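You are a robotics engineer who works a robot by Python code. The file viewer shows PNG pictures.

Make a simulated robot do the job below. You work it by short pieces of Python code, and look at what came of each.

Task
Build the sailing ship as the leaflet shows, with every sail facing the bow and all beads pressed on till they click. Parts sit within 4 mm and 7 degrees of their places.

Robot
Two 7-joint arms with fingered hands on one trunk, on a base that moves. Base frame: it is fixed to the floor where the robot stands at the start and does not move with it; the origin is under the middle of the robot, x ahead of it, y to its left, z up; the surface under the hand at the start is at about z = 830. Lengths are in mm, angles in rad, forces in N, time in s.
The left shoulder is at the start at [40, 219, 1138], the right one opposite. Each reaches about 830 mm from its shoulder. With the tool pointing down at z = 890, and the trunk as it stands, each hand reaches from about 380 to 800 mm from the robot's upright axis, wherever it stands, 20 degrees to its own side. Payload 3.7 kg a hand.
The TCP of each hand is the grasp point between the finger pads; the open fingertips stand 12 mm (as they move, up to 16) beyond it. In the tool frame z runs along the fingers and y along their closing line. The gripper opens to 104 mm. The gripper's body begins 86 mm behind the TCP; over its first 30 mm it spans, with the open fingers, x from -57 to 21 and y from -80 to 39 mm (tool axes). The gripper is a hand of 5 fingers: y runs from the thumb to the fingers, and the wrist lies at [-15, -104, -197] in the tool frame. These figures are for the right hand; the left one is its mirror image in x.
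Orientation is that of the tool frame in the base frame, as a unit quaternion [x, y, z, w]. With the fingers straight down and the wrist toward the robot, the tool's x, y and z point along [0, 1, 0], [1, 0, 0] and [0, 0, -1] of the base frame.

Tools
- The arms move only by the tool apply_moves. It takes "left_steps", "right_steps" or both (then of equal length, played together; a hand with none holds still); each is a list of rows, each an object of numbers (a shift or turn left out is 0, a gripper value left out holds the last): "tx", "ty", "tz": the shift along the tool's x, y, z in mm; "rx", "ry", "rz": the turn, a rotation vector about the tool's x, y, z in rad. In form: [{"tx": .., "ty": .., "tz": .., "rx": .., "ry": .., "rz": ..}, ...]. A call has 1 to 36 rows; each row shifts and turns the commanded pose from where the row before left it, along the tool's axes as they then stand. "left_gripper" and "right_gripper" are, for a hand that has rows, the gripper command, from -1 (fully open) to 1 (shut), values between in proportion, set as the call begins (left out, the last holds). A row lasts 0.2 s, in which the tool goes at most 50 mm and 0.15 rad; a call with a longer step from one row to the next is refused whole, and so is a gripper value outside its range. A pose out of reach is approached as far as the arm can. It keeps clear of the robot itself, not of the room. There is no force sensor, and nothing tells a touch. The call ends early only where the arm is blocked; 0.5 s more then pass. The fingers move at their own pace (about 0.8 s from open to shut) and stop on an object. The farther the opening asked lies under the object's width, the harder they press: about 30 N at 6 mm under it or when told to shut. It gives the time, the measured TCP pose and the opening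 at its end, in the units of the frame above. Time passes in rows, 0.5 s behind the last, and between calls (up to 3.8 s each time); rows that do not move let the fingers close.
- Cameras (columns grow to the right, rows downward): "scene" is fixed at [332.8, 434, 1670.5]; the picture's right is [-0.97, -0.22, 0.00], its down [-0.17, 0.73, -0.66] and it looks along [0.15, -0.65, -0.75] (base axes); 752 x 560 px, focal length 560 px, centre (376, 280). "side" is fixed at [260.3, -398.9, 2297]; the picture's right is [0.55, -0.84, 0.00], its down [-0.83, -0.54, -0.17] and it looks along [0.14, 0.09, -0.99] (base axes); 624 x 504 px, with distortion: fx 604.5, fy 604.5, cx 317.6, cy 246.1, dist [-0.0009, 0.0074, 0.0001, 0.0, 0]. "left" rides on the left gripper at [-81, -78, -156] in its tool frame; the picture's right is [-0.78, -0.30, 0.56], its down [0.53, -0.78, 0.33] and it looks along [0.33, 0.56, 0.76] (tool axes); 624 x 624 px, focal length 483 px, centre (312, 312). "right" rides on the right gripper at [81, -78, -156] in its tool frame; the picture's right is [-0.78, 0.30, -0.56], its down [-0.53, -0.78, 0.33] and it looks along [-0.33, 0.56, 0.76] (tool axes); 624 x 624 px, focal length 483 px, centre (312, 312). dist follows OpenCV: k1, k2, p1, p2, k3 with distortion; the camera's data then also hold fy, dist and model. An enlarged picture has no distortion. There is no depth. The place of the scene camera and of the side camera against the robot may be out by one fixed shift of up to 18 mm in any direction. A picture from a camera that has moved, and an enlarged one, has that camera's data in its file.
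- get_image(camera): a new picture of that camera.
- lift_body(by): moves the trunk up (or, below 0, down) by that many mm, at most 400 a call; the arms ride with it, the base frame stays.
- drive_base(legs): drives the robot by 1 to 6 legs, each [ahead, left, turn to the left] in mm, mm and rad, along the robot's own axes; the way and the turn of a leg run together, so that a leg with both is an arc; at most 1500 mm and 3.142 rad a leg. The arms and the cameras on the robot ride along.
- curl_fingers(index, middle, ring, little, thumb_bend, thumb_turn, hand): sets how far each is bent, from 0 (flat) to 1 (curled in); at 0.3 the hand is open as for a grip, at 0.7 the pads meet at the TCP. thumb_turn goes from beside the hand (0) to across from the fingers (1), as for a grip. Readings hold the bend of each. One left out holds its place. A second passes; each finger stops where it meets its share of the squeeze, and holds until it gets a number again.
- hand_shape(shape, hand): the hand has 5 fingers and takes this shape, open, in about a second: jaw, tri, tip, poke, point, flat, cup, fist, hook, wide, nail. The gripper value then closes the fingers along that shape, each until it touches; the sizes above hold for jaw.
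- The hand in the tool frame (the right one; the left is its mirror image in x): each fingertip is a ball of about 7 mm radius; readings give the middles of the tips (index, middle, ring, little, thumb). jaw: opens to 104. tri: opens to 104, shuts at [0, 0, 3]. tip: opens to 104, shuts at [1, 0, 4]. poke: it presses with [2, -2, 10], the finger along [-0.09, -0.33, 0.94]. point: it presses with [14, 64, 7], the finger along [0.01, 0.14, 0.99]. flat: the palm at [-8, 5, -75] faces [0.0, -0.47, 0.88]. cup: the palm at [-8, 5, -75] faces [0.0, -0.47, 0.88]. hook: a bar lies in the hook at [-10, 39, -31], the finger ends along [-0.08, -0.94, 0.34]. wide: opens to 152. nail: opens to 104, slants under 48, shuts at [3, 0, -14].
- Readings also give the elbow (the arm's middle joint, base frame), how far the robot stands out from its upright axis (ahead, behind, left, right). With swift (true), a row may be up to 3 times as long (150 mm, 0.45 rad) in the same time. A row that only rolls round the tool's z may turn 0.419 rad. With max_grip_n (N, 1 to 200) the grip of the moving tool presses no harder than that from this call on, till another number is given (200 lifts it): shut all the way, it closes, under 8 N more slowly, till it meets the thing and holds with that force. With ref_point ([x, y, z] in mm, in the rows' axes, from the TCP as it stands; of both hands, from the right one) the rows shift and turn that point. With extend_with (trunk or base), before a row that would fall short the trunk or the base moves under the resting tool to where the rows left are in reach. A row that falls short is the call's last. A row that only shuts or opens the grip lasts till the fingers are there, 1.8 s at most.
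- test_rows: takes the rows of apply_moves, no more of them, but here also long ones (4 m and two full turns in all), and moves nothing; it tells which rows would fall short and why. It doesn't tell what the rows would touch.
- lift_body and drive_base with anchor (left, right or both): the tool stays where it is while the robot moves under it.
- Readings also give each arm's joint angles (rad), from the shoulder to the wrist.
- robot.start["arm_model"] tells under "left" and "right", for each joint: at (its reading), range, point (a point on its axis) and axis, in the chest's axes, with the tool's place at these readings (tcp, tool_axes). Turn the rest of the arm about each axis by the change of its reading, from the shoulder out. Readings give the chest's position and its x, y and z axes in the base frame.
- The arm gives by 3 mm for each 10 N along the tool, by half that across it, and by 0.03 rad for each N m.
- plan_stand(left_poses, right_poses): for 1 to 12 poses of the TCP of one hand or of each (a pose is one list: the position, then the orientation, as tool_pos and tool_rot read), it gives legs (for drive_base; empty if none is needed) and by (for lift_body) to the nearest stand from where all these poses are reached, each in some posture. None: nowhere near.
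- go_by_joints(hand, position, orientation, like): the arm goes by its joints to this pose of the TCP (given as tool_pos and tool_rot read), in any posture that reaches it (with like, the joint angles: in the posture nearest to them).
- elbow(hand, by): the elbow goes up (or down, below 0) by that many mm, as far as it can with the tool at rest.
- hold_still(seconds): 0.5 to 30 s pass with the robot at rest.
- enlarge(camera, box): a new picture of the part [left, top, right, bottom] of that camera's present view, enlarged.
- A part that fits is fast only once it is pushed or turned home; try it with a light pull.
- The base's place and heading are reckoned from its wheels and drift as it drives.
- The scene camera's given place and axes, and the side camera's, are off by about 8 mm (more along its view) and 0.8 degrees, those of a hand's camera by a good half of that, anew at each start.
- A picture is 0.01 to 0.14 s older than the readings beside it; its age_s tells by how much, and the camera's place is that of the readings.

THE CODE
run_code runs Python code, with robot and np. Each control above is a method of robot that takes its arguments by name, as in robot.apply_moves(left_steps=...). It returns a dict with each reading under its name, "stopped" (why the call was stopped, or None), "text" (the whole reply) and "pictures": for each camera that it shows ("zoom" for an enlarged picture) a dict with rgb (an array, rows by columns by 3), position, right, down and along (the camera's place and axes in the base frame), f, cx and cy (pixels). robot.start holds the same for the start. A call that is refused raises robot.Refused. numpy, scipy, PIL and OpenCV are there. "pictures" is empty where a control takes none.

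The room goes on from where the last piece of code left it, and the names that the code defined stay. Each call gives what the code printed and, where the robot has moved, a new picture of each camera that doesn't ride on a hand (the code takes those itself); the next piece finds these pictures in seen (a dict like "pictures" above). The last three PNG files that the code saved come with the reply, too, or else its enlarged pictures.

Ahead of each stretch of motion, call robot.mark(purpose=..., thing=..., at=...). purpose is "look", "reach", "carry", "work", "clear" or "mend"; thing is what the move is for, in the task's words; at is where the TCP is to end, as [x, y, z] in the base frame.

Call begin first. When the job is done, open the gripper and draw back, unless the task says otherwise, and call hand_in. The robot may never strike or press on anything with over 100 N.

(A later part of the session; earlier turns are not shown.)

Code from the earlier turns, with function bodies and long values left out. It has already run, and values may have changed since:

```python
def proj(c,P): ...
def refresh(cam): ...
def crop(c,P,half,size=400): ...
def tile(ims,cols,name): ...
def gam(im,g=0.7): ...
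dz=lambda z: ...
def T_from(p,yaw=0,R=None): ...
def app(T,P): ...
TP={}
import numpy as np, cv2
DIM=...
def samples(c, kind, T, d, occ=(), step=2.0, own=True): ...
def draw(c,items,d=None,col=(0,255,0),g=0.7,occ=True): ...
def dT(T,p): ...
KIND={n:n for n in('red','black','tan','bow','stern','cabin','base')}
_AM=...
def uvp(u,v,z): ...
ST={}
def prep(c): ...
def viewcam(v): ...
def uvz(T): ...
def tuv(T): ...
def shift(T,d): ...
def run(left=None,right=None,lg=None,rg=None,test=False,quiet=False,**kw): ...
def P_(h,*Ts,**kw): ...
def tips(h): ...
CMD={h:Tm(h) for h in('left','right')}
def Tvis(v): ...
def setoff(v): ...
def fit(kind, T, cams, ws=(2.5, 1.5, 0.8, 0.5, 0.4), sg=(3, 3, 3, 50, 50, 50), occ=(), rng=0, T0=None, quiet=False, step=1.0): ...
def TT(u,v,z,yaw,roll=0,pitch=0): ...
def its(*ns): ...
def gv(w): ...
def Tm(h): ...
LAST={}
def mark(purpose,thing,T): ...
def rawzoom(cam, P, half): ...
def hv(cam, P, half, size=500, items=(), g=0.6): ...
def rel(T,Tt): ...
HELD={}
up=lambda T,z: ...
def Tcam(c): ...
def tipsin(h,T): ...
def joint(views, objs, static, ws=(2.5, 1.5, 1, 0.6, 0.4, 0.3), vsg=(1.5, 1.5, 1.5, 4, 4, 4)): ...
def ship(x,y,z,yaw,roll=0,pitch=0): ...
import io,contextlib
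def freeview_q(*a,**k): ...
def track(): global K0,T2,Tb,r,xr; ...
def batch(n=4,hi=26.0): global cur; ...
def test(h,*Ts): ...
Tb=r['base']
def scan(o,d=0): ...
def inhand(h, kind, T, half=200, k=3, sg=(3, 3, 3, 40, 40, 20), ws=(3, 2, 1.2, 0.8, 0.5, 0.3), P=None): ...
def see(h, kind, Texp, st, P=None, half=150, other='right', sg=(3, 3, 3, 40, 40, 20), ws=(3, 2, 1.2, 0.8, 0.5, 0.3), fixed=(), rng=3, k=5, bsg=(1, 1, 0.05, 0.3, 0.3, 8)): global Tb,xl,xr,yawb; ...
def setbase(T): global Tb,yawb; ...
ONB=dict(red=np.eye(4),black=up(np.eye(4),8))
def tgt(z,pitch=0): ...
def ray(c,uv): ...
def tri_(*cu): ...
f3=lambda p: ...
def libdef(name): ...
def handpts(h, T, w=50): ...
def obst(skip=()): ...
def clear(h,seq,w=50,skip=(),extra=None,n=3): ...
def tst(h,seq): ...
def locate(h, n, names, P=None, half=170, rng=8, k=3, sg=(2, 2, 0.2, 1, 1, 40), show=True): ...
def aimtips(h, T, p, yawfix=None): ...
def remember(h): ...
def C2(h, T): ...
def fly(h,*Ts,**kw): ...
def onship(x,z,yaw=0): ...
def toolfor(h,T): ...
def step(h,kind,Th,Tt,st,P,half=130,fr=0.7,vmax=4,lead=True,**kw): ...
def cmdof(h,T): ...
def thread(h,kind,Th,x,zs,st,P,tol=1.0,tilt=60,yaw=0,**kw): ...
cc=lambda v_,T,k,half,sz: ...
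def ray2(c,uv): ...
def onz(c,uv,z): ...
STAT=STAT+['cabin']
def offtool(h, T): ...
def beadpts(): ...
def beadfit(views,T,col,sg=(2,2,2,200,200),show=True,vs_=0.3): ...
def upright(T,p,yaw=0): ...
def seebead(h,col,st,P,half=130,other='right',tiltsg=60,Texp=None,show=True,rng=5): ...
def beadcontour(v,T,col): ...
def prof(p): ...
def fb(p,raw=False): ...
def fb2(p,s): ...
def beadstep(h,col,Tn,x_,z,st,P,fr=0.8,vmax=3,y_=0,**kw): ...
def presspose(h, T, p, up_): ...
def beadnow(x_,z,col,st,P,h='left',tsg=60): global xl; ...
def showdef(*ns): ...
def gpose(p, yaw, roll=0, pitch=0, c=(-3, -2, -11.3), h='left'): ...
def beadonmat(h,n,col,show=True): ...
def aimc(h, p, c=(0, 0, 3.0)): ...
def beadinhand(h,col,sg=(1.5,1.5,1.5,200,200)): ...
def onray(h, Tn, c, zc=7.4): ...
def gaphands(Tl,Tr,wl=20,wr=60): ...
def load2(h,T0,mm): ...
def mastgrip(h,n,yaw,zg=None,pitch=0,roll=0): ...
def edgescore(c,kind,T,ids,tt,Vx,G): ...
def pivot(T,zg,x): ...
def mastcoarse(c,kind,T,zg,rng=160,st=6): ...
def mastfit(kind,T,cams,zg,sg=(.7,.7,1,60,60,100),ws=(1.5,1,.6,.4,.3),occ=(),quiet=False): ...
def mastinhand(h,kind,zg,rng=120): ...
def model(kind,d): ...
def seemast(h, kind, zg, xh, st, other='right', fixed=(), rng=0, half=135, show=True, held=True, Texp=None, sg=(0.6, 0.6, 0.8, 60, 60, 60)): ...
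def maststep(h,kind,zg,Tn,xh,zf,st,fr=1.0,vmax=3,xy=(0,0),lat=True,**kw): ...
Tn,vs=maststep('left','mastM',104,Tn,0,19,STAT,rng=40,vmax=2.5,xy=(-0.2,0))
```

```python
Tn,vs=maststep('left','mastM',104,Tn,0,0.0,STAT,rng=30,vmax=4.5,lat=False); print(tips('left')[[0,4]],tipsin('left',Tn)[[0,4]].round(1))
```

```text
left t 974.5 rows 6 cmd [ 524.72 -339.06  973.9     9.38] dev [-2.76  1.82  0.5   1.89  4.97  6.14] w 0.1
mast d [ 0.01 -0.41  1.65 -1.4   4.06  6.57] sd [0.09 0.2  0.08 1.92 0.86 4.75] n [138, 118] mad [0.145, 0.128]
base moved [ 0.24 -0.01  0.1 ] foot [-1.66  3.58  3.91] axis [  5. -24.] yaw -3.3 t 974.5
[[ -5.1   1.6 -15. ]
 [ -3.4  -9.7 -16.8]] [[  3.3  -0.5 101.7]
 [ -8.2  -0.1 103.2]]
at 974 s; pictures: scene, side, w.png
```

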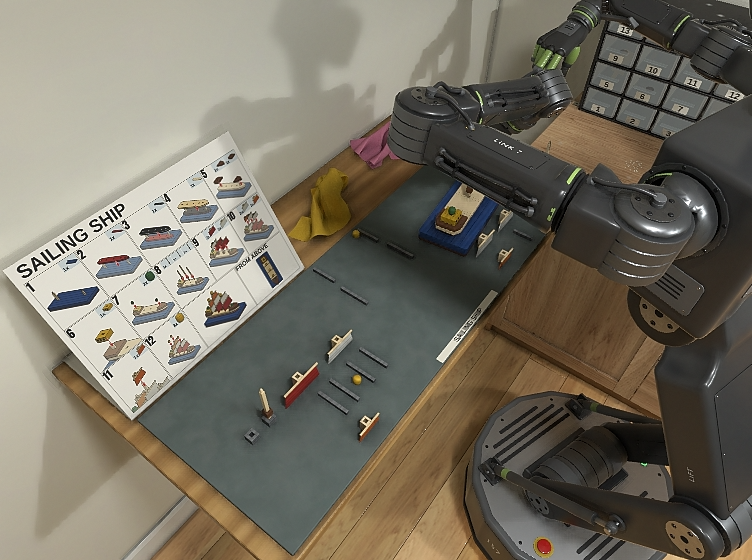

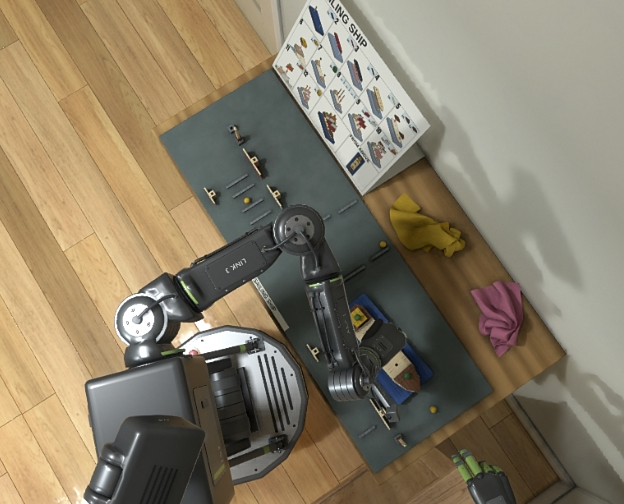

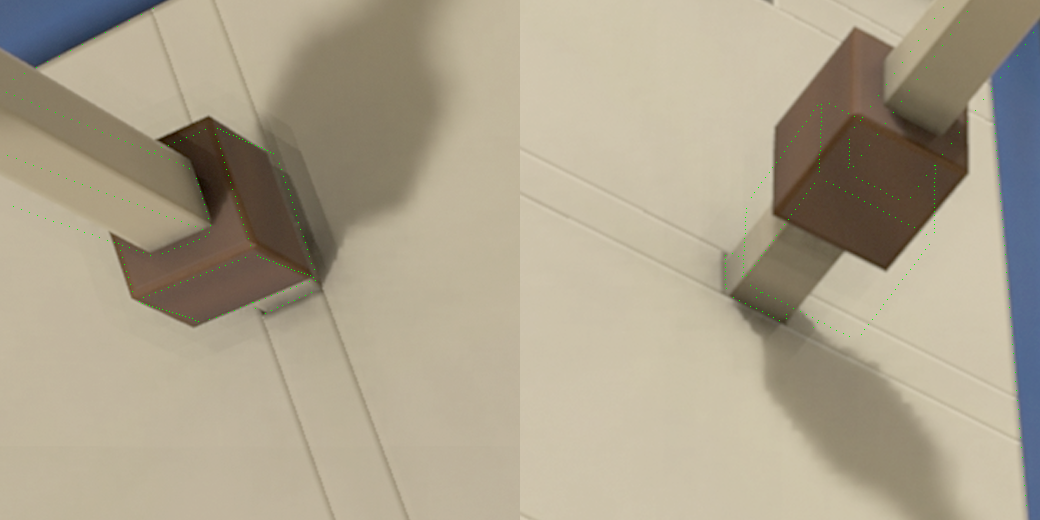

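```python
def mastinhole(kind,xh,vs,zr=(1,24),yaw=90,tr=60):
    # mast standing in its hole: search depth and lean
    best=(-1,None); Cs=[]
    for v_ in vs:
        c=prep(viewcam(v_)); T=onship(xh,24+12,yaw); ids,tt,Vx=samples(c,kind,T,DIM,occ=its('tan'),step=1.5); ppm=c['f']/((T[:3,3]-c['position'])@c['along'])
        f=cv2.GaussianBlur(c['_f'],(0,0),max(0.5*ppm,1)); Cs.append((c,ids,tt,Vx,(cv2.Sobel(f,cv2.CV_32F,1,0),cv2.Sobel(f,cv2.CV_32F,0,1))))
    for zf in np.arange(zr[0],zr[1]+.1,1.0):
        for a in np.arange(-tr,tr+1,12):
            for b in np.arange(-tr,tr+1,12):
                T=up(dT(onship(xh,22,yaw),np.array([0,0,0,a,b,0.])),zf+23-22); s=sum(edgescore(c,kind,T,ids,tt,Vx,G) for c,ids,tt,Vx,G in Cs)
                if s>best[0]: best=(s,T)
    Tn=mastfit(kind,best[1],[c[0] for c in Cs],0,sg=(.5,.5,1,20,20,40),occ=its('tan','bow','stern','cabin'))
    D=np.linalg.inv(Tb)@Tn; print('foot',app(D,[0,0,-23.]).round(2),'axis',(D[:2,2]*1000).round(),'yaw',((np.degrees(np.arctan2(D[1,0],D[0,0]))+45)%90-45).round(1)); return Tn
Tn=mastinhole('mastM',0,vs); print(tipsin('left',Tn)[[0,4]].round(1))
tile([hv('left',app(Tn,[0,0,98.]),26,520,[('mastM',Tn)]),hv('right',app(Tn,[0,0,98.]),26,520,[('mastM',Tn)])]+[draw(dict(crop(viewcam(v_),app(Tb,[0,0,33]),24,520),mask=None),[('mastM',Tn)]+its('tan'),g=.6) for v_ in vs],2,'w.png')
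```

```text
mast d [ -0.36  -0.49   0.35  15.25  -8.16 -10.81] sd [0.04 0.05 0.07 1.25 0.81 4.45] n [322, 414] mad [0.046, 0.057]
foot [-0.32 -0.17 14.36] axis [75. -8.] yaw -0.6
[[ 4.9  8.7 90.9]
 [-6.6  9.7 92.2]]
at 974 s; pictures: w.png
```

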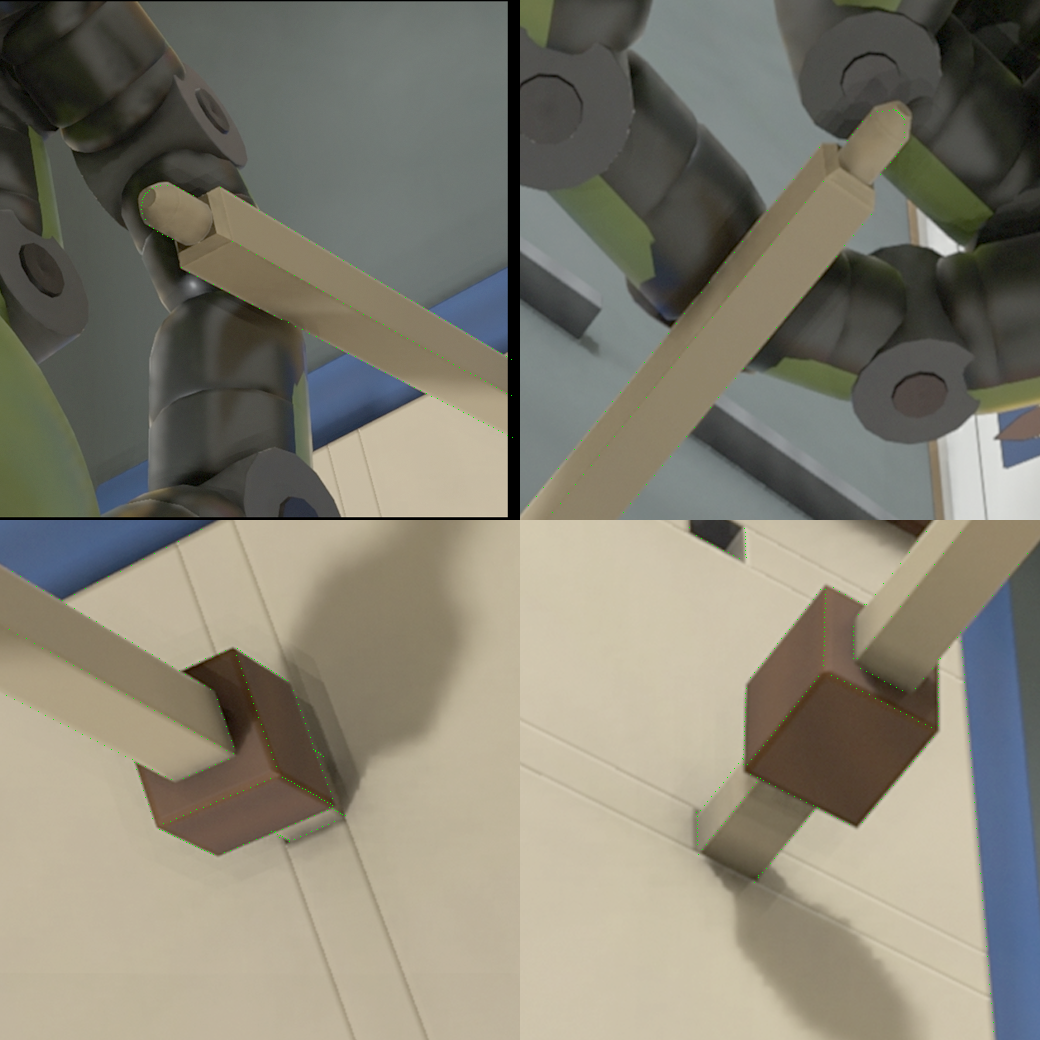

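```python
print({n:rel(TP[n],Tb).round(2).tolist() for n in('red','black','tan')})
def holeview(cam,xh,half=7,size=520,g=.45):
    P=app(Tb,[xh,0,20.]); refresh(cam); z=rawzoom(cam,P,half)
    if cam in LAST: z['vn']=LAST[cam]['vn']
    c=crop(viewcam(z),P,half,size); im=gam(c['rgb'],g).copy()
    for zz,col in((24,(0,255,0)),(16,(255,0,0)),(8,(0,128,255)),(0,(255,255,0))):
        q=proj(c,app(Tb,[[xh+a*3.25,b*3.25,zz] for a,b in((1,1),(1,-1),(-1,-1),(-1,1))]))
        for p in q: cv2.circle(im,(int(p[0]),int(p[1])),2,col,-1)
    return im
tile([holeview('left',50),holeview('left',-50),holeview('side',50),holeview('side',-50)],2,'w.png')
print(rel(Tcam(viewcam(LAST['left'])),Tb)[:3])
for n in('red','black','tan'):
    T=fit(n,TP[n],[viewcam(v_) for v_ in vs],ws=(.8,.5,.3,.25),sg=(.5,.5,.1,1,1,4),occ=its(*[m for m in('red','black','tan','bow','stern','cabin','base') if m!=n])); print(n,rel(T,Tb).round(2))
```

```text
{'red': [0.0, 0.0, -0.0, -0.0, 0.0, -0.0], 'black': [0.0, 0.0, 8.0, -0.0, 0.0, -0.0], 'tan': [-0.27, -0.13, 16.0, -0.0, 0.0, -2.0]}
[ 88.35 -83.51 268.52]
fit red d [ 0.  0. -0. -0.  0. -0.] sd [0.5 0.5 0.1 1.  1.  4. ] n [0, 0] mad [None, None]
red [ 0.  0. -0. -0.  0. -0.]
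fit black d [ 0.19 -0.08 -0.01  0.02  0.09 -0.16] sd [0.29 0.35 0.1  1.   0.98 3.06] n [0, 7] mad [None, 0.062]
black [ 0.19 -0.08  7.99  0.02  0.09 -0.16]
fit tan d [ 0.35 -0.05  0.    0.77  0.36  1.37] sd [0.08 0.03 0.07 0.91 0.64 0.39] n [341, 523] mad [0.023, 0.046]
tan [ 0.08 -0.18 16.    0.77  0.36 -0.63]
at 974 s; pictures: w.png
```

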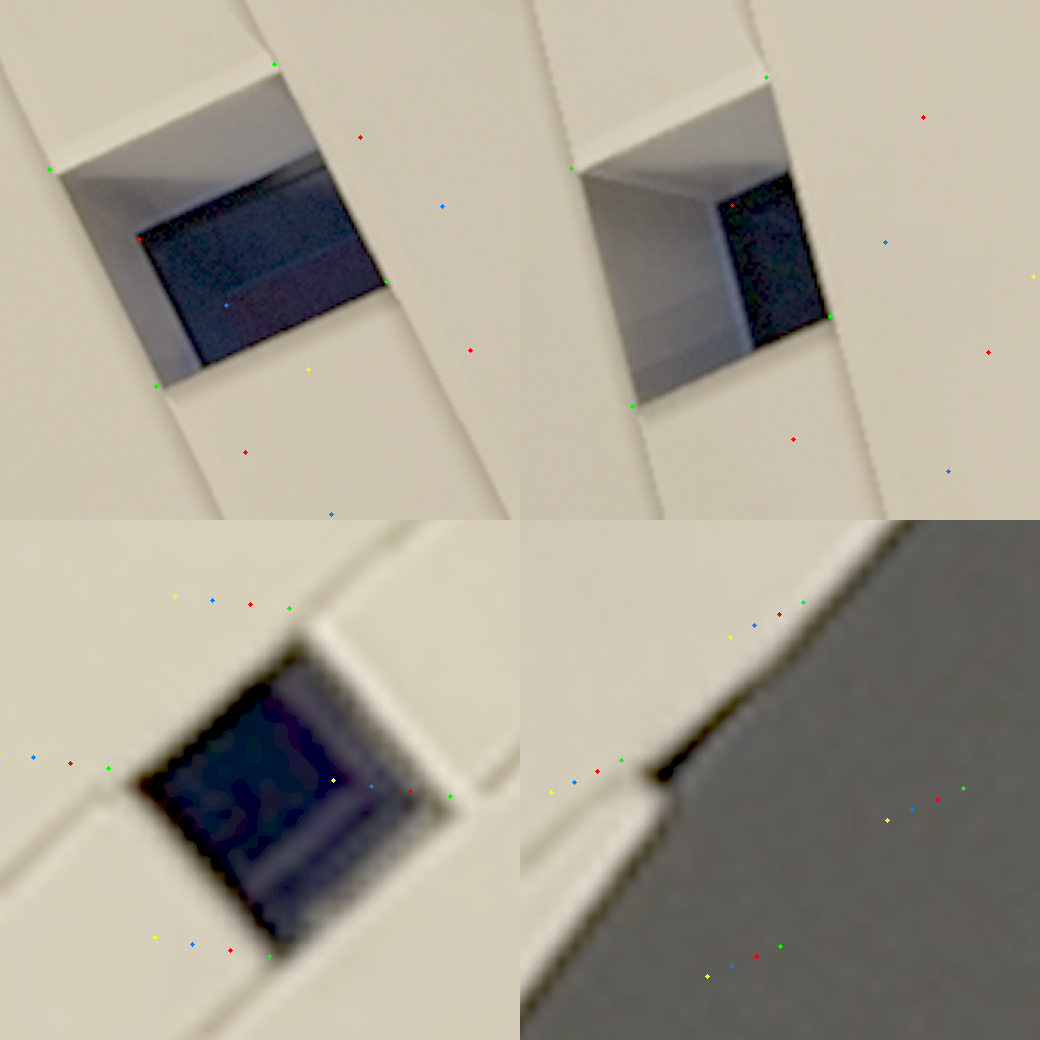

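```python
HELD.pop('left',None); ONB['tan']=T_from([0.08,-0.15,16],-0.0008); setbase(Tb)
def aimpt(h,p,c):
    # command that has the map point p at c in the tool frame
    Tv=Tvis(LAST[h]); c=np.array(c,float)*[1 if h=='left' else -1,1,1]; return shift(CMD[h],np.array(p)-app(Tv,c))
CM=(-3.7,-3.0,-14.3)
Tg=aimpt('left',app(Tn,[0,0,103.]),CM); print(f3(Tg[:3,3]-CMD['left'][:3,3]))
mark('mend','main mast',Tg)
run(left=[CMD['left']],lg=gv(22),max_grip_n=20); print(tips('left')[[0,4]])
run(left=P_('left',Tg,vmax=6,acc=4,vend=3))
def viewsat(h,xh,st,held=(),other='right',half=135):
    P=app(Tb,[xh,0,45.]); vs=[freeview_q(h,P,half+40,4,st,held,rng=4)]
    if other: vs.append(freeview_q(other,P,half,6,st,held,rng=2,vn0=LAST[other]['vn']))
    objs=dict(base=['base',Tb,(1,1,.05,.3,.3,8),None])
    for n in st:
        if n in ONB: objs[n]=[KIND[n],ONB[n],(.1,.1,.05,1,1,2),'base']
    with contextlib.redirect_stdout(io.StringIO()): q=joint(vs,objs,[n for n in st if n!='base' and n not in ONB],ws=(1.5,.8,.5,.3))
    print('base moved',rel(q['base'],Tb)[[0,1,5]].round(2)); setbase(q['base'])
    for v_ in vs: LAST[v_['cam']]=v_; setoff(v_)
    return vs
vs=viewsat('left',0,STAT,[('mastM',Tn)]); Tn=mastinhole('mastM',0,vs,zr=(1,16),tr=84)
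print('shaft in tool',app(np.linalg.inv(Tvis(vs[0])),app(Tn,[0,0,103.])).round(2))
tile([hv('left',app(Tn,[0,0,98.]),26,520,[('mastM',Tn)]),hv('right',app(Tn,[0,0,98.]),26,520,[('mastM',Tn)])],2,'w.png')
```

```text
[  0.8 -10.7  12.2]
left t 975.4 rows 1 cmd [ 524.72 -339.06  973.9     9.38] dev [-2.77  1.6   0.5   1.89  4.97  6.14] w 22.3
[[ -1.7  19.1 -13.8]
 [ -3.2 -19.1 -14.4]]
left t 976.6 rows 5 cmd [ 525.54 -349.73  986.15    9.38] dev [-2.99  2.61 -0.25  1.89  4.97  6.14] w 22.9
base moved [-0.08  0.01  0.08]
mast d [  0.08  -0.15   0.06  -2.78  -0.36 -12.15] sd [0.04 0.06 0.07 1.42 0.84 3.99] n [314, 383] mad [0.036, 0.045]
foot [0.21 0.09 1.06] axis [-3. -0.] yaw -0.7
shaft in tool [ 4.91 -1.61 -2.74]
at 977 s; pictures: scene, side, w.png
```

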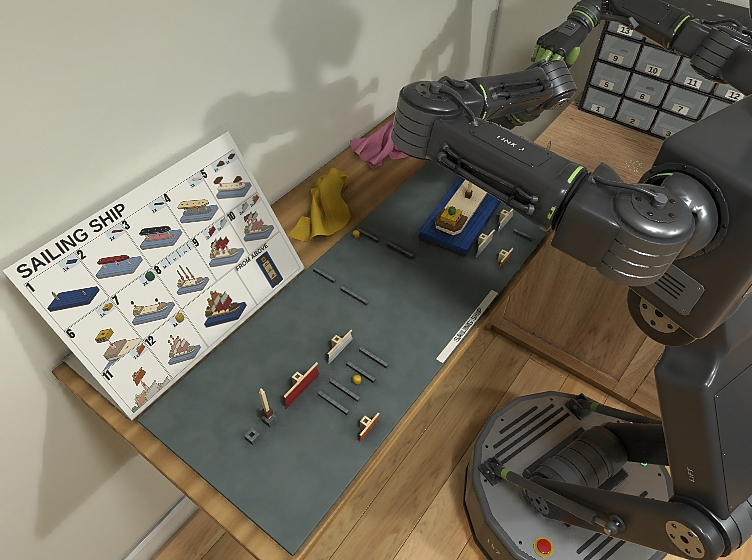

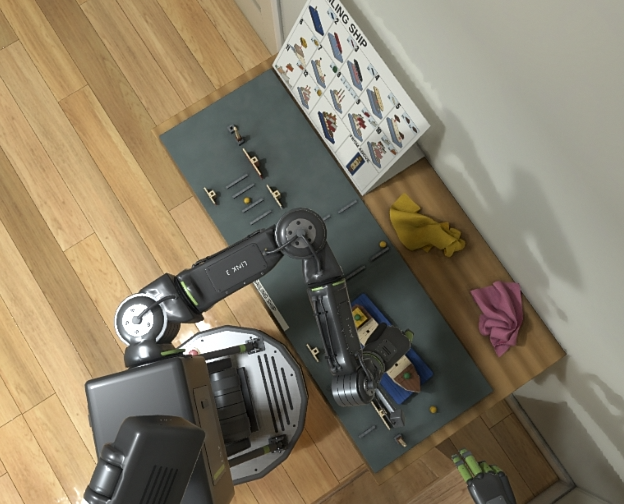

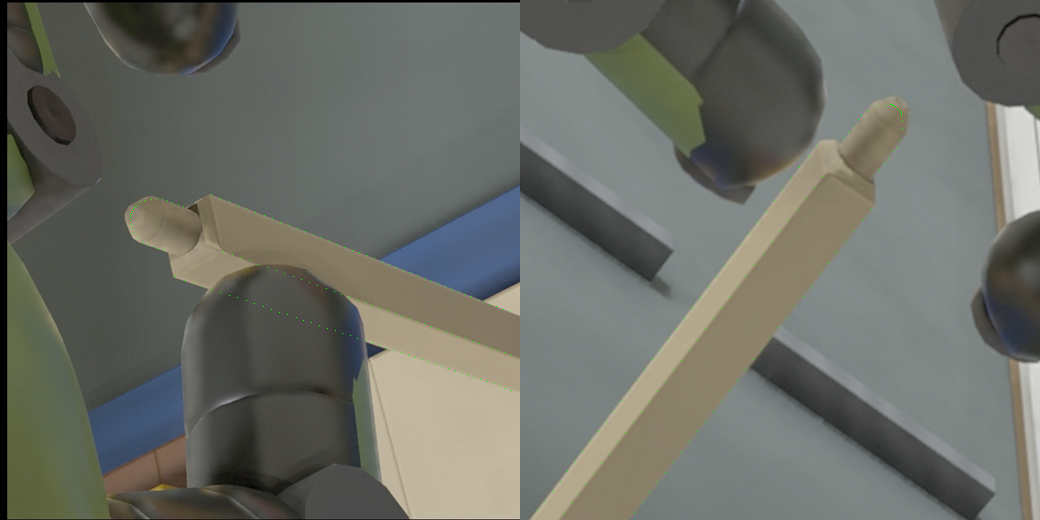

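```python
ONB['mA']=np.linalg.inv(Tb)@Tn; setbase(Tb)
def mastgrip(h,n,yaw,zg=None,pitch=0,roll=0):
    T=TP[n]; zg=DIM['ml'+KIND[n][4]]-7 if zg is None else zg
    return gpose(app(T,[0,0,zg]),uvz(T)[3]+yaw,roll,pitch,c=CM,h=h)
TgM=mastgrip('left','mB',0,pitch=-4); print(tuv(TgM))
T0_=Tvis(LAST['left'])
seq=fly('left',shift(T0_,dz(32)),TT(590,-230,1020,6,0,-4),TT(612,-100,1015,4,0,-4),TT(603,70,1005,2,0,-4),TT(545,220,990,0,0,-4),shift(TgM,dz(62)),shift(TgM,dz(28)),rnd=16,acc=9,vend=6)
tst('left',seq); clear('left',seq[1:-2],w=26)
mark('reach','mizzen mast',TgM)
run(left=seq); print(tips('left')[[0,4]])
NB=['mB','kmB','kmA','sRL']
x=locate('left','mB',NB,P=app(TP['mB'],[0,0,30.]),half=150,sg=(.5,.5,.2,8,8,30)); remember('left')
```

```text
[523.29 283.74 911.37  -0.12]
22 every row is in reach
left 
clear [((3.0, 0, 1), 'mA'), ((8.5, 18, 1), 'mB'), ((75.5, 18, 1), 'sRL')]
left t 982.1 rows 22 cmd [528.97 281.7  939.61  -0.51] dev [-7.48  2.84 -0.71 -0.95 12.15 11.5 ] w 22.9
[[ -1.7  19.1 -13.8]
 [ -3.2 -19.1 -14.4]]
  left vn [-0.81  0.16  0.25 -3.65 -0.71 -0.75] n 506 mad 0.048
mB shift [-0.12 -0.04  0.02 20.55]
tool [522.48 284.13 940.02   0.31] tips in mB [[21.3, 2.1, 94.6], [-16.9, 1.1, 92.5]]
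at 982 s; pictures: scene, side, w.png
```

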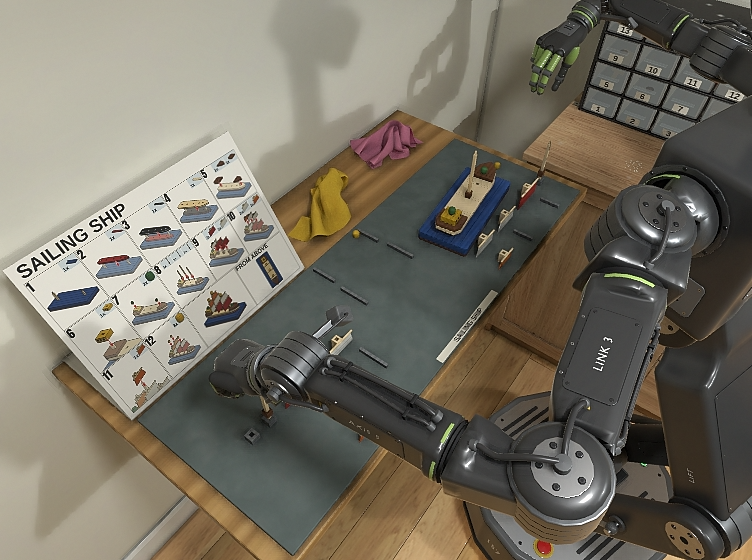

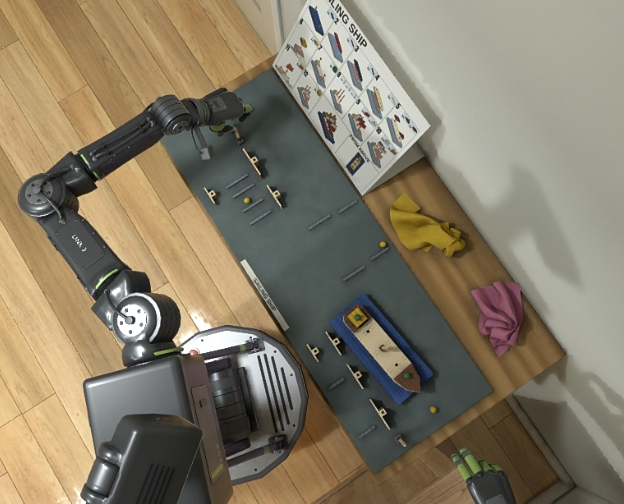

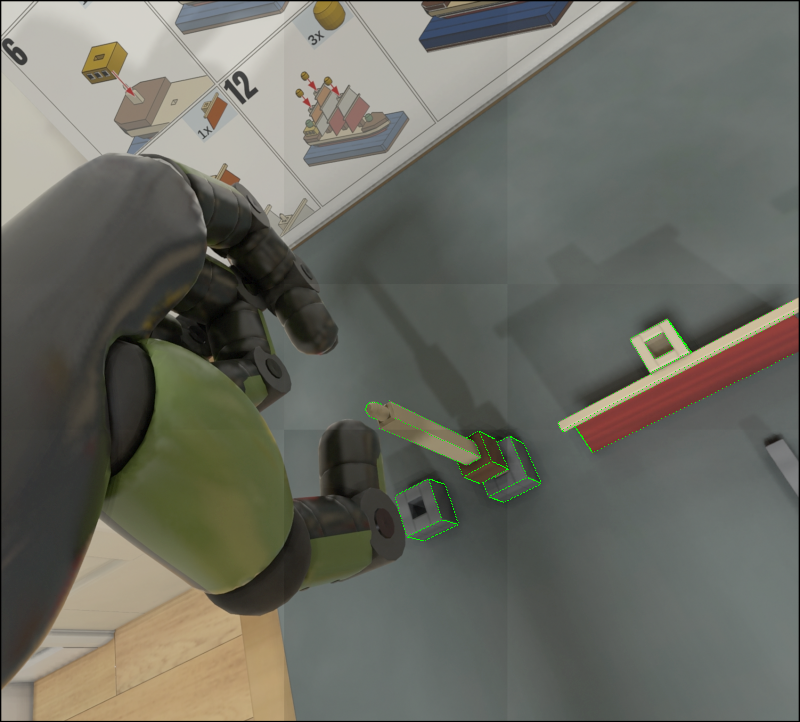

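```python
Tg=aimpt('left',app(TP['mB'],[0,0,65.]),CM)
run(left=P_('left',shift(Tg,dz(20)),Tg,vmax=8,acc=5,vend=3,rnd=3))
x=locate('left','mB',NB,P=app(TP['mB'],[0,0,30.]),half=150,rng=3,sg=(.5,.5,.2,8,8,30),show=False)
e=app(np.linalg.inv(Tvis(x)),app(TP['mB'],[0,0,65.])); print('shaft in tool',e.round(2))
if abs(e[0]-CM[0])<1.0 and abs(e[1]-CM[1])<2:
    run(left=[CMD['left']]*2,lg=1,max_grip_n=3); print(tips('left')[[0,4]])
    T0_=Tvis(LAST['left']); Tp=TP.pop('mB'); HELD['left']=np.linalg.inv(T0_)@Tp
    mark('carry','mizzen mast',ship(-50,0,76,90))
    run(left=[shift(CMD['left'],dz(z)) for z in(4,10,18,26,32)]); print(tips('left')[[0,4]])
    x,Tn=mastinhand('left','mastZ',65,rng=180)
    tile([draw(dict(crop(viewcam(x),app(Tn,[0,0,z]),24,650),mask=None),[('mastZ',Tn)],g=.6) for z in(65,-3)],2,'w.png')
```

```text
left t 983.6 rows 6 cmd [529.72 281.35 911.08  -0.51] dev [-7.86  2.59 -0.28 -0.95 12.15 11.5 ] w 22.9
  left vn [ 0.58 -1.06 -1.79 -4.54 -2.43 -1.99] n 486 mad 0.052
mB shift [-0.04  0.02  0.02  3.16]
tool [522.92 283.54 912.26   0.34] tips in mB [[21.8, 1.4, 66.8], [-16.4, 0.5, 64.7]]
shaft in tool [ -3.46  -2.74 -13.53]
left t 985.4 rows 2 cmd [529.72 281.35 911.08  -0.51] dev [-8.02  2.2   0.12 -0.95 12.15 11.5 ] w 2.6
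[[ -3.5   7.  -14.1]
 [ -1.3 -12.1 -15.7]]
left t 986.8 rows 5 cmd [529.72 281.35 943.08  -0.51] dev [-5.65  1.27  1.32 -0.95 12.15 11.5 ] w 2.6
[[ -3.5   7.  -14.1]
 [ -1.3 -12.1 -15.7]]
mast d [   1.11   -0.28    1.66   -8.12   31.63 -106.3 ] sd [0.29 0.25 0.5  2.04 2.2  7.77] n [306] mad [0.025]
axis [ 14.   -6.  999.9] yaw -5.0 tips in mast [[8.5, 1.0, 64.7], [-10.8, 1.5, 64.7]]
at 987 s; pictures: scene, side, w.png
```

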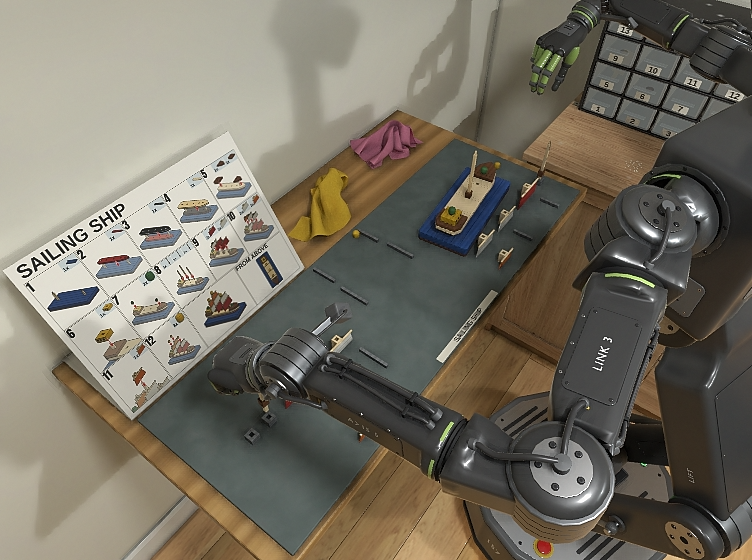

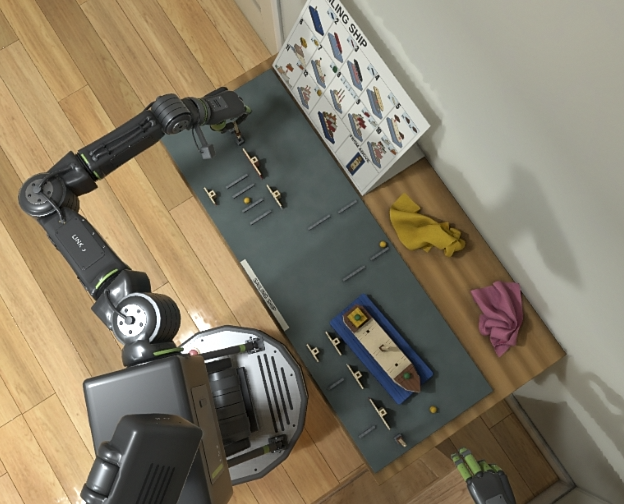

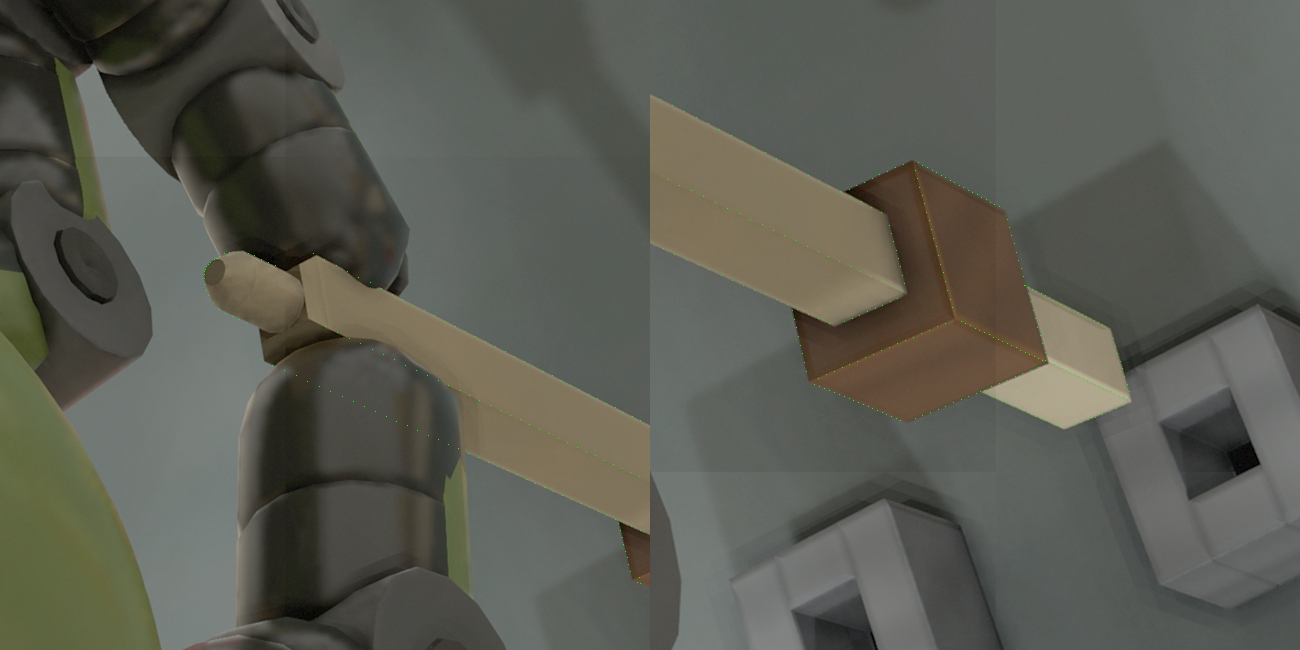

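```python
Tt=onship(-50,29+23,90); Tw=toolfor('left',Tt); print(tuv(Tw))
seq=fly('left',shift(Tvis(x),uvp(15,-5,28)),TT(585,210,995,2,0,-4),TT(612,60,1000,4,0,-4),TT(615,-120,1000,7,0,-4),shift(Tw,uvp(62,30,30)),shift(Tw,dz(20)),Tw,rnd=16,acc=8,vend=4,vmax=42)
tst('left',seq); ex=[np.r_[app(HELD['left'],[0,0,z]),r] for z,r in((-19,5),(-8,5),(7,10),(25,5),(45,5))]; clear('left',seq,w=6,extra=ex,n=6)
print(ST['left_joint angles'],_AM['left']['rg'].T)
```

```text
[ 517.47 -288.26  963.38   11.9 ]
24 every row is in reach
left 
clear [((3.7, 23, 21), 'tan'), ((11.7, 23, 21), 'black'), ((14.1, 23, 21), 'stern'), ((16.1, 19, 21), 'cabin'), ((19.7, 23, 21), 'red'), ((22.8, 0, 21), 'kmB')]
[1.82, 2.135, -1.888, 1.719, 1.47, -0.771, -0.072] [[-1.15 -0.4  -2.57  0.03 -2.86 -2.01 -3.  ]
 [ 2.97  2.57  2.57  2.51  2.86  2.01  3.  ]]
at 987 s; pictures: scene, side
```

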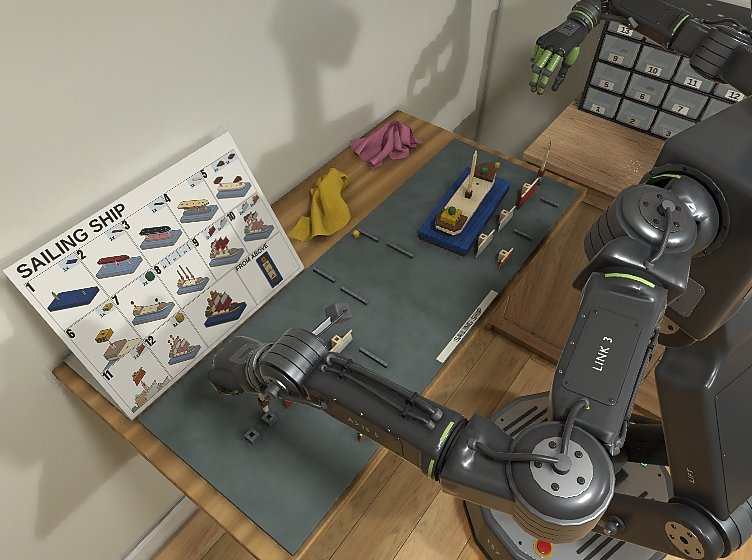

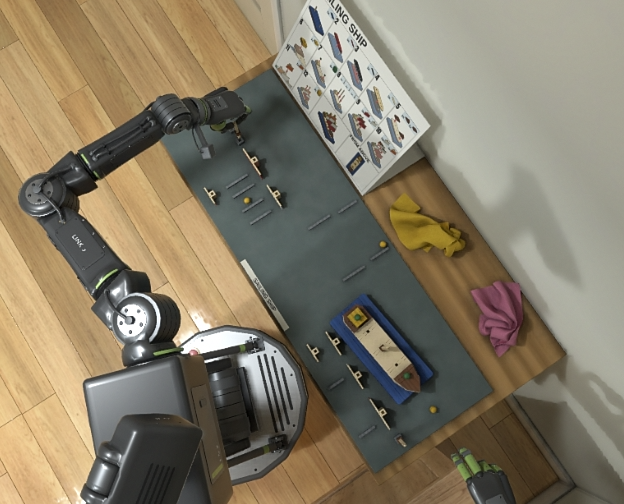

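```python
mark('carry','mizzen mast',shift(Tw,dz(-12)))
run(left=seq); print(tips('left')[[0,4]],ST['left_joint angles'])
STAT2=STAT+['mA']
Tn,vs=seemast('left','mastZ',65,-50,STAT,rng=150); remember('left')
```

```text
left t 992.5 rows 24 cmd [ 518.31 -289.24  963.05   11.52] dev [-4.31  2.41  0.75 -2.51 10.04  5.1 ] w 2.4
[[ -3.5   7.  -14.1]
 [ -1.3 -12.1 -15.7]] [1.6, 0.492, -1.791, 2.1, 0.876, -1.785, 2.145]
mast d [ 0.22  0.19 -0.24 -1.13  2.05  0.92] sd [0.07 0.11 0.06 1.71 1.04 4.24] n [301, 371] mad [0.033, 0.06]
base moved [0.04 0.01 0.2 ] foot [-50.08  -1.09  30.23] axis [-5.  4.] yaw -0.5 t 992.5
at 993 s; pictures: scene, side, w.png
```

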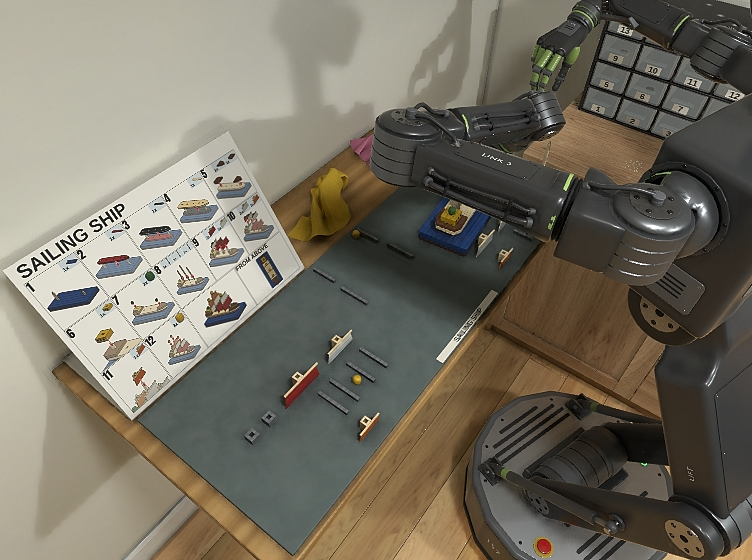

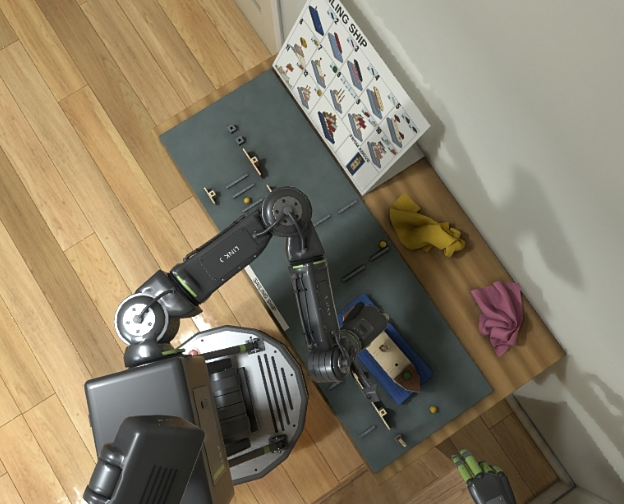

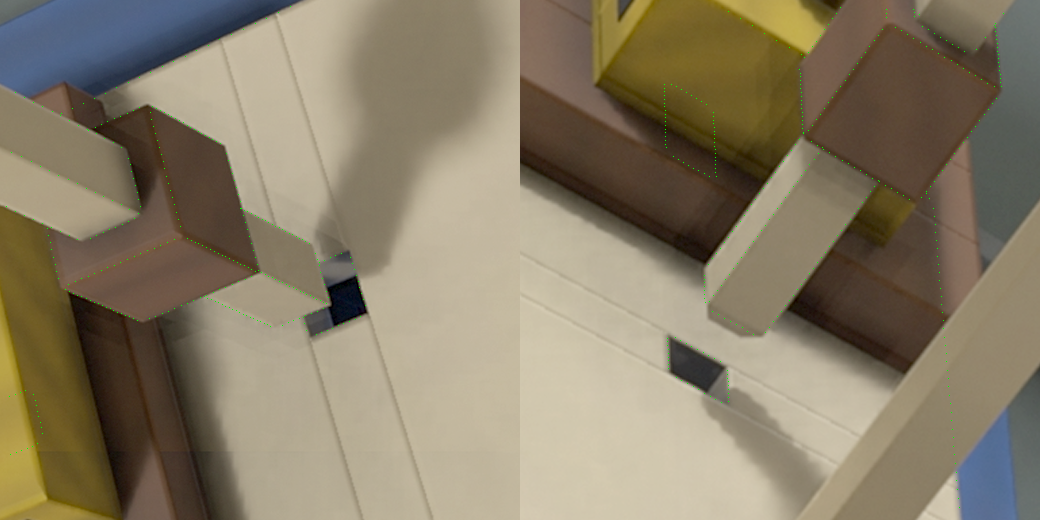

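```python
mark('work','mizzen mast',shift(CMD['left'],dz(-28)))
def footerr(Tn,xh): return app(np.linalg.inv(Tb)@Tn,[0,0,-23.])-[xh,-0.1,0]
Tn,vs=maststep('left','mastZ',65,Tn,-50,25.0,STAT,rng=24,xy=(0.05,-0.1))
if np.abs(footerr(Tn,-50)[:2]).max()<0.9:
    Tn,vs=maststep('left','mastZ',65,Tn,-50,18.0,STAT,rng=40,vmax=2.5,xy=(0.05,-0.1))
print(tips('left')[[0,4]],tipsin('left',Tn)[[0,4]].round(1))
```

```text
left t 993.4 rows 3 cmd [ 519.06 -289.6   957.85   12.04] dev [-2.82  1.89  0.15 -2.9   5.71  1.34] w 2.4
mast d [ 0.18  0.15 -0.16 -0.86  1.53  2.31] sd [0.06 0.1  0.05 1.56 0.94 4.18] n [305, 367] mad [0.042, 0.048]
base moved [-0.03  0.01  0.07] foot [-51.02   0.61  25.33] axis [ 2. -3.] yaw 0.1 t 993.4
[[ -3.5   7.  -14.1]
 [ -1.3 -12.1 -15.7]] [[  8.4   1.1  64.6]
 [-10.9   1.4  64.5]]
at 993 s; pictures: scene, side, w.png
```

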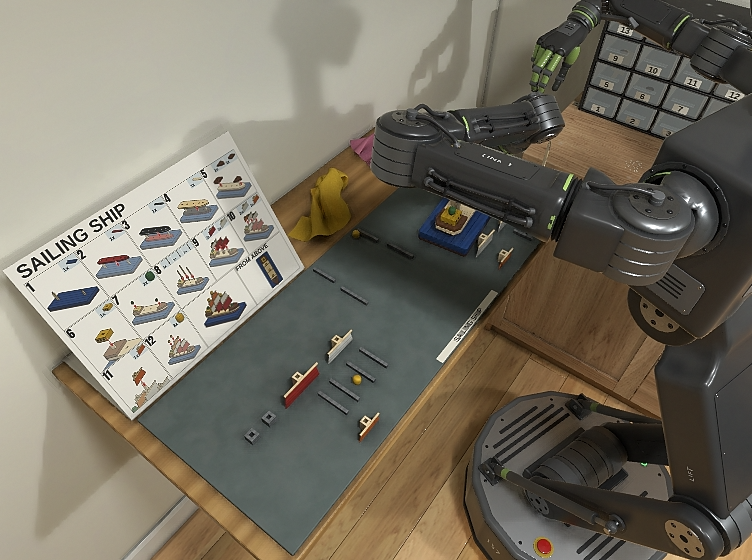

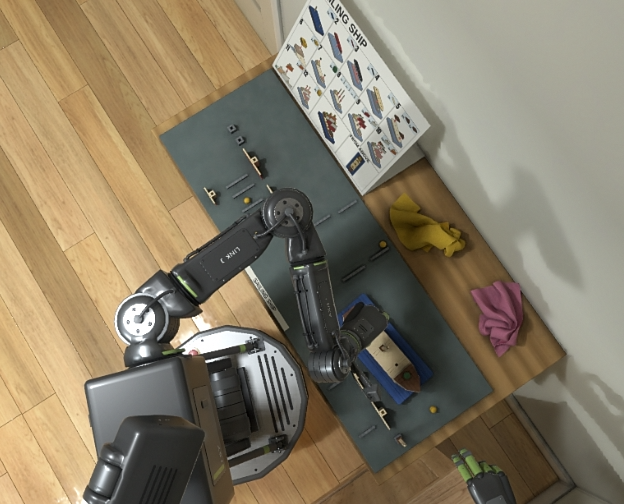

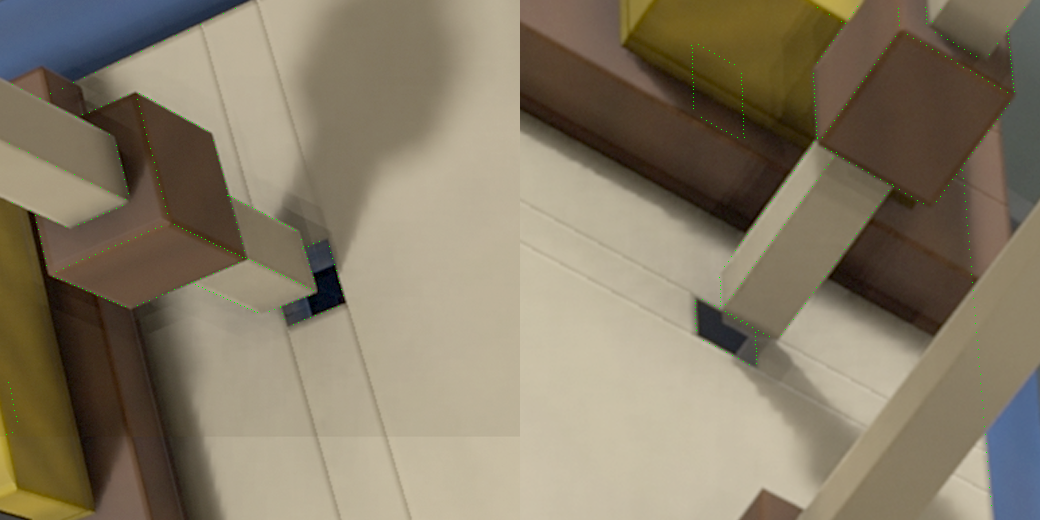

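```python
e=footerr(Tn,-50); d=-(Tb[:3,:3]@np.r_[e[:2],0])*0.9; T1=shift(CMD['left'],d)
run(left=[shift(T1,dz(z)) for z in(-0.5,-1.8,-3.8,-6,-7.5)])
Tn,vs=seemast('left','mastZ',65,-50,STAT,rng=40); print(tips('left')[[0,4]],tipsin('left',Tn)[[0,4]].round(1))
```

```text
left t 994.7 rows 5 cmd [ 518.53 -290.58  950.35   12.04] dev [-3.45  2.04  1.15 -3.81  3.93  1.28] w 2.4
mast d [ 0.17  0.2  -0.33  0.38 -0.87  3.24] sd [0.07 0.11 0.05 1.9  1.1  4.08] n [269, 344] mad [0.059, 0.062]
base moved [0.   0.   0.11] foot [-49.68  -0.    17.93] axis [-5.  0.] yaw 0.1 t 994.7
[[ -3.5   7.  -14.1]
 [ -1.3 -12.1 -15.7]] [[  8.2   0.8  64.8]
 [-11.1   1.2  64.6]]
at 995 s; pictures: scene, side, w.png
```

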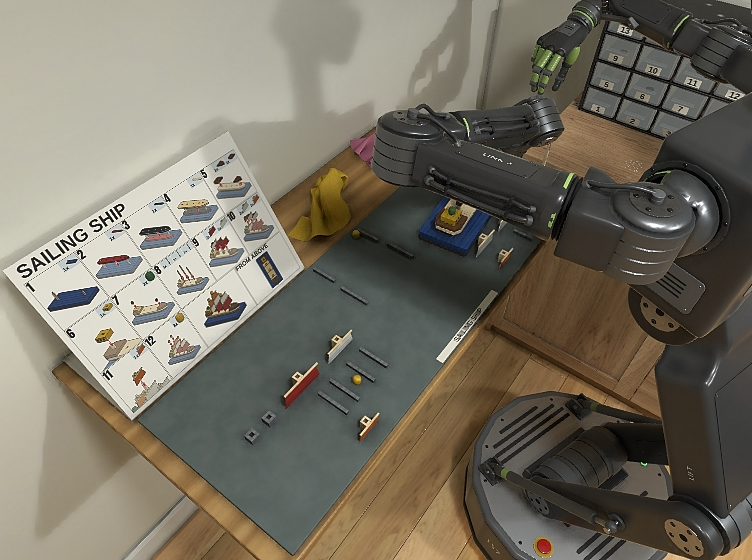

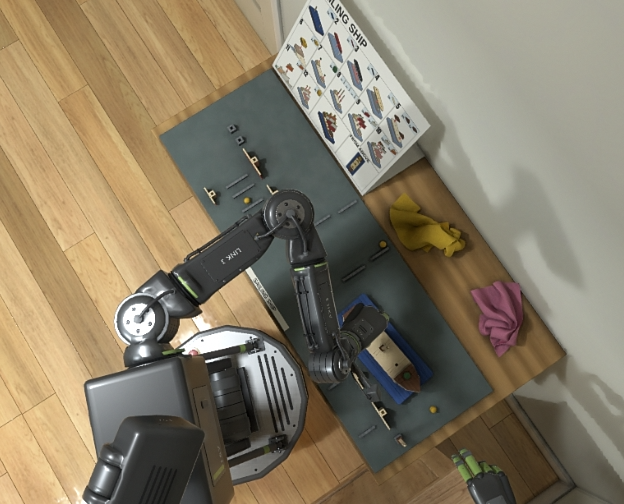

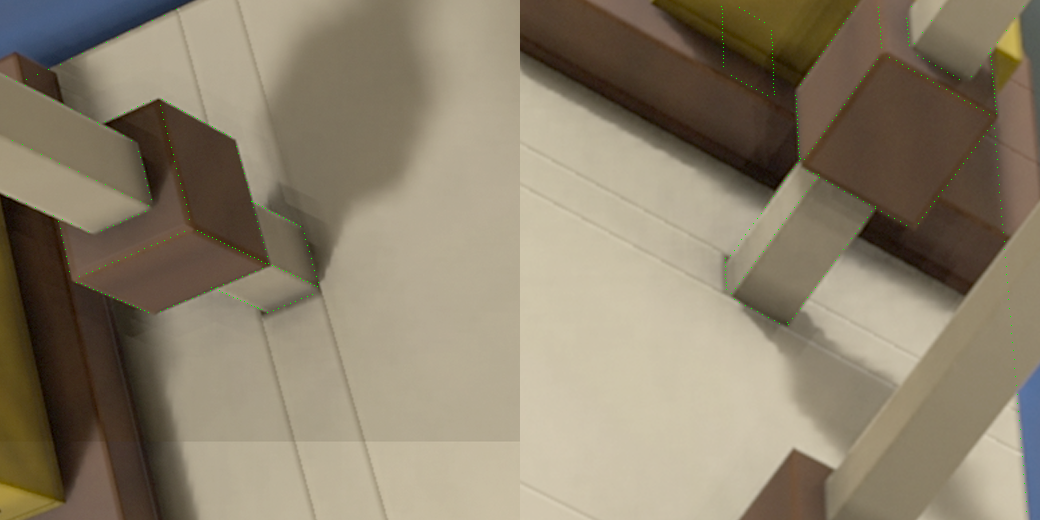

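```python
run(left=P_('left',shift(CMD['left'],dz(-14.5)),vmax=4,acc=3,vend=3)); print(tips('left')[[0,4]])
mark('clear','mizzen mast',shift(CMD['left'],dz(25)))
run(left=[CMD['left']],lg=gv(28),max_grip_n=20); print(tips('left')[[0,4]]); HELD.pop('left')
vs=viewsat('left',-50,STAT,[('mastZ',onship(-50,25,90))]); Tn=mastinhole('mastZ',-50,vs,zr=(1,18),tr=48)
tile([draw(dict(crop(viewcam(v_),app(Tb,[-50,0,33]),24,520),mask=None),[('mastZ',Tn)]+its('tan'),g=.6) for v_ in vs],2,'w.png')
```

```text
left t 996.0 rows 5 cmd [ 518.53 -290.58  935.85   12.04] dev [-3.41  2.93  0.55 -2.9   5.71  1.34] w 2.4
[[ -3.5   7.  -14.1]
 [ -1.3 -12.1 -15.7]]
left t 997.1 rows 1 cmd [ 518.53 -290.58  935.85   12.04] dev [-3.37  2.84  0.75 -2.9   5.71  1.34] w 28.7
[[ -1.8  21.6 -14. ]
 [ -2.2 -22.2 -15. ]]
base moved [ 0.03 -0.01 -0.11]
mast d [-0.07 -0.2   0.29 -0.1  -1.39  0.02] sd [0.04 0.06 0.06 1.71 1.1  3.93] n [291, 301] mad [0.035, 0.064]
foot [-49.8   -0.03   1.29] axis [-0. -1.] yaw 0.0
at 997 s; pictures: scene, side, w.png
```

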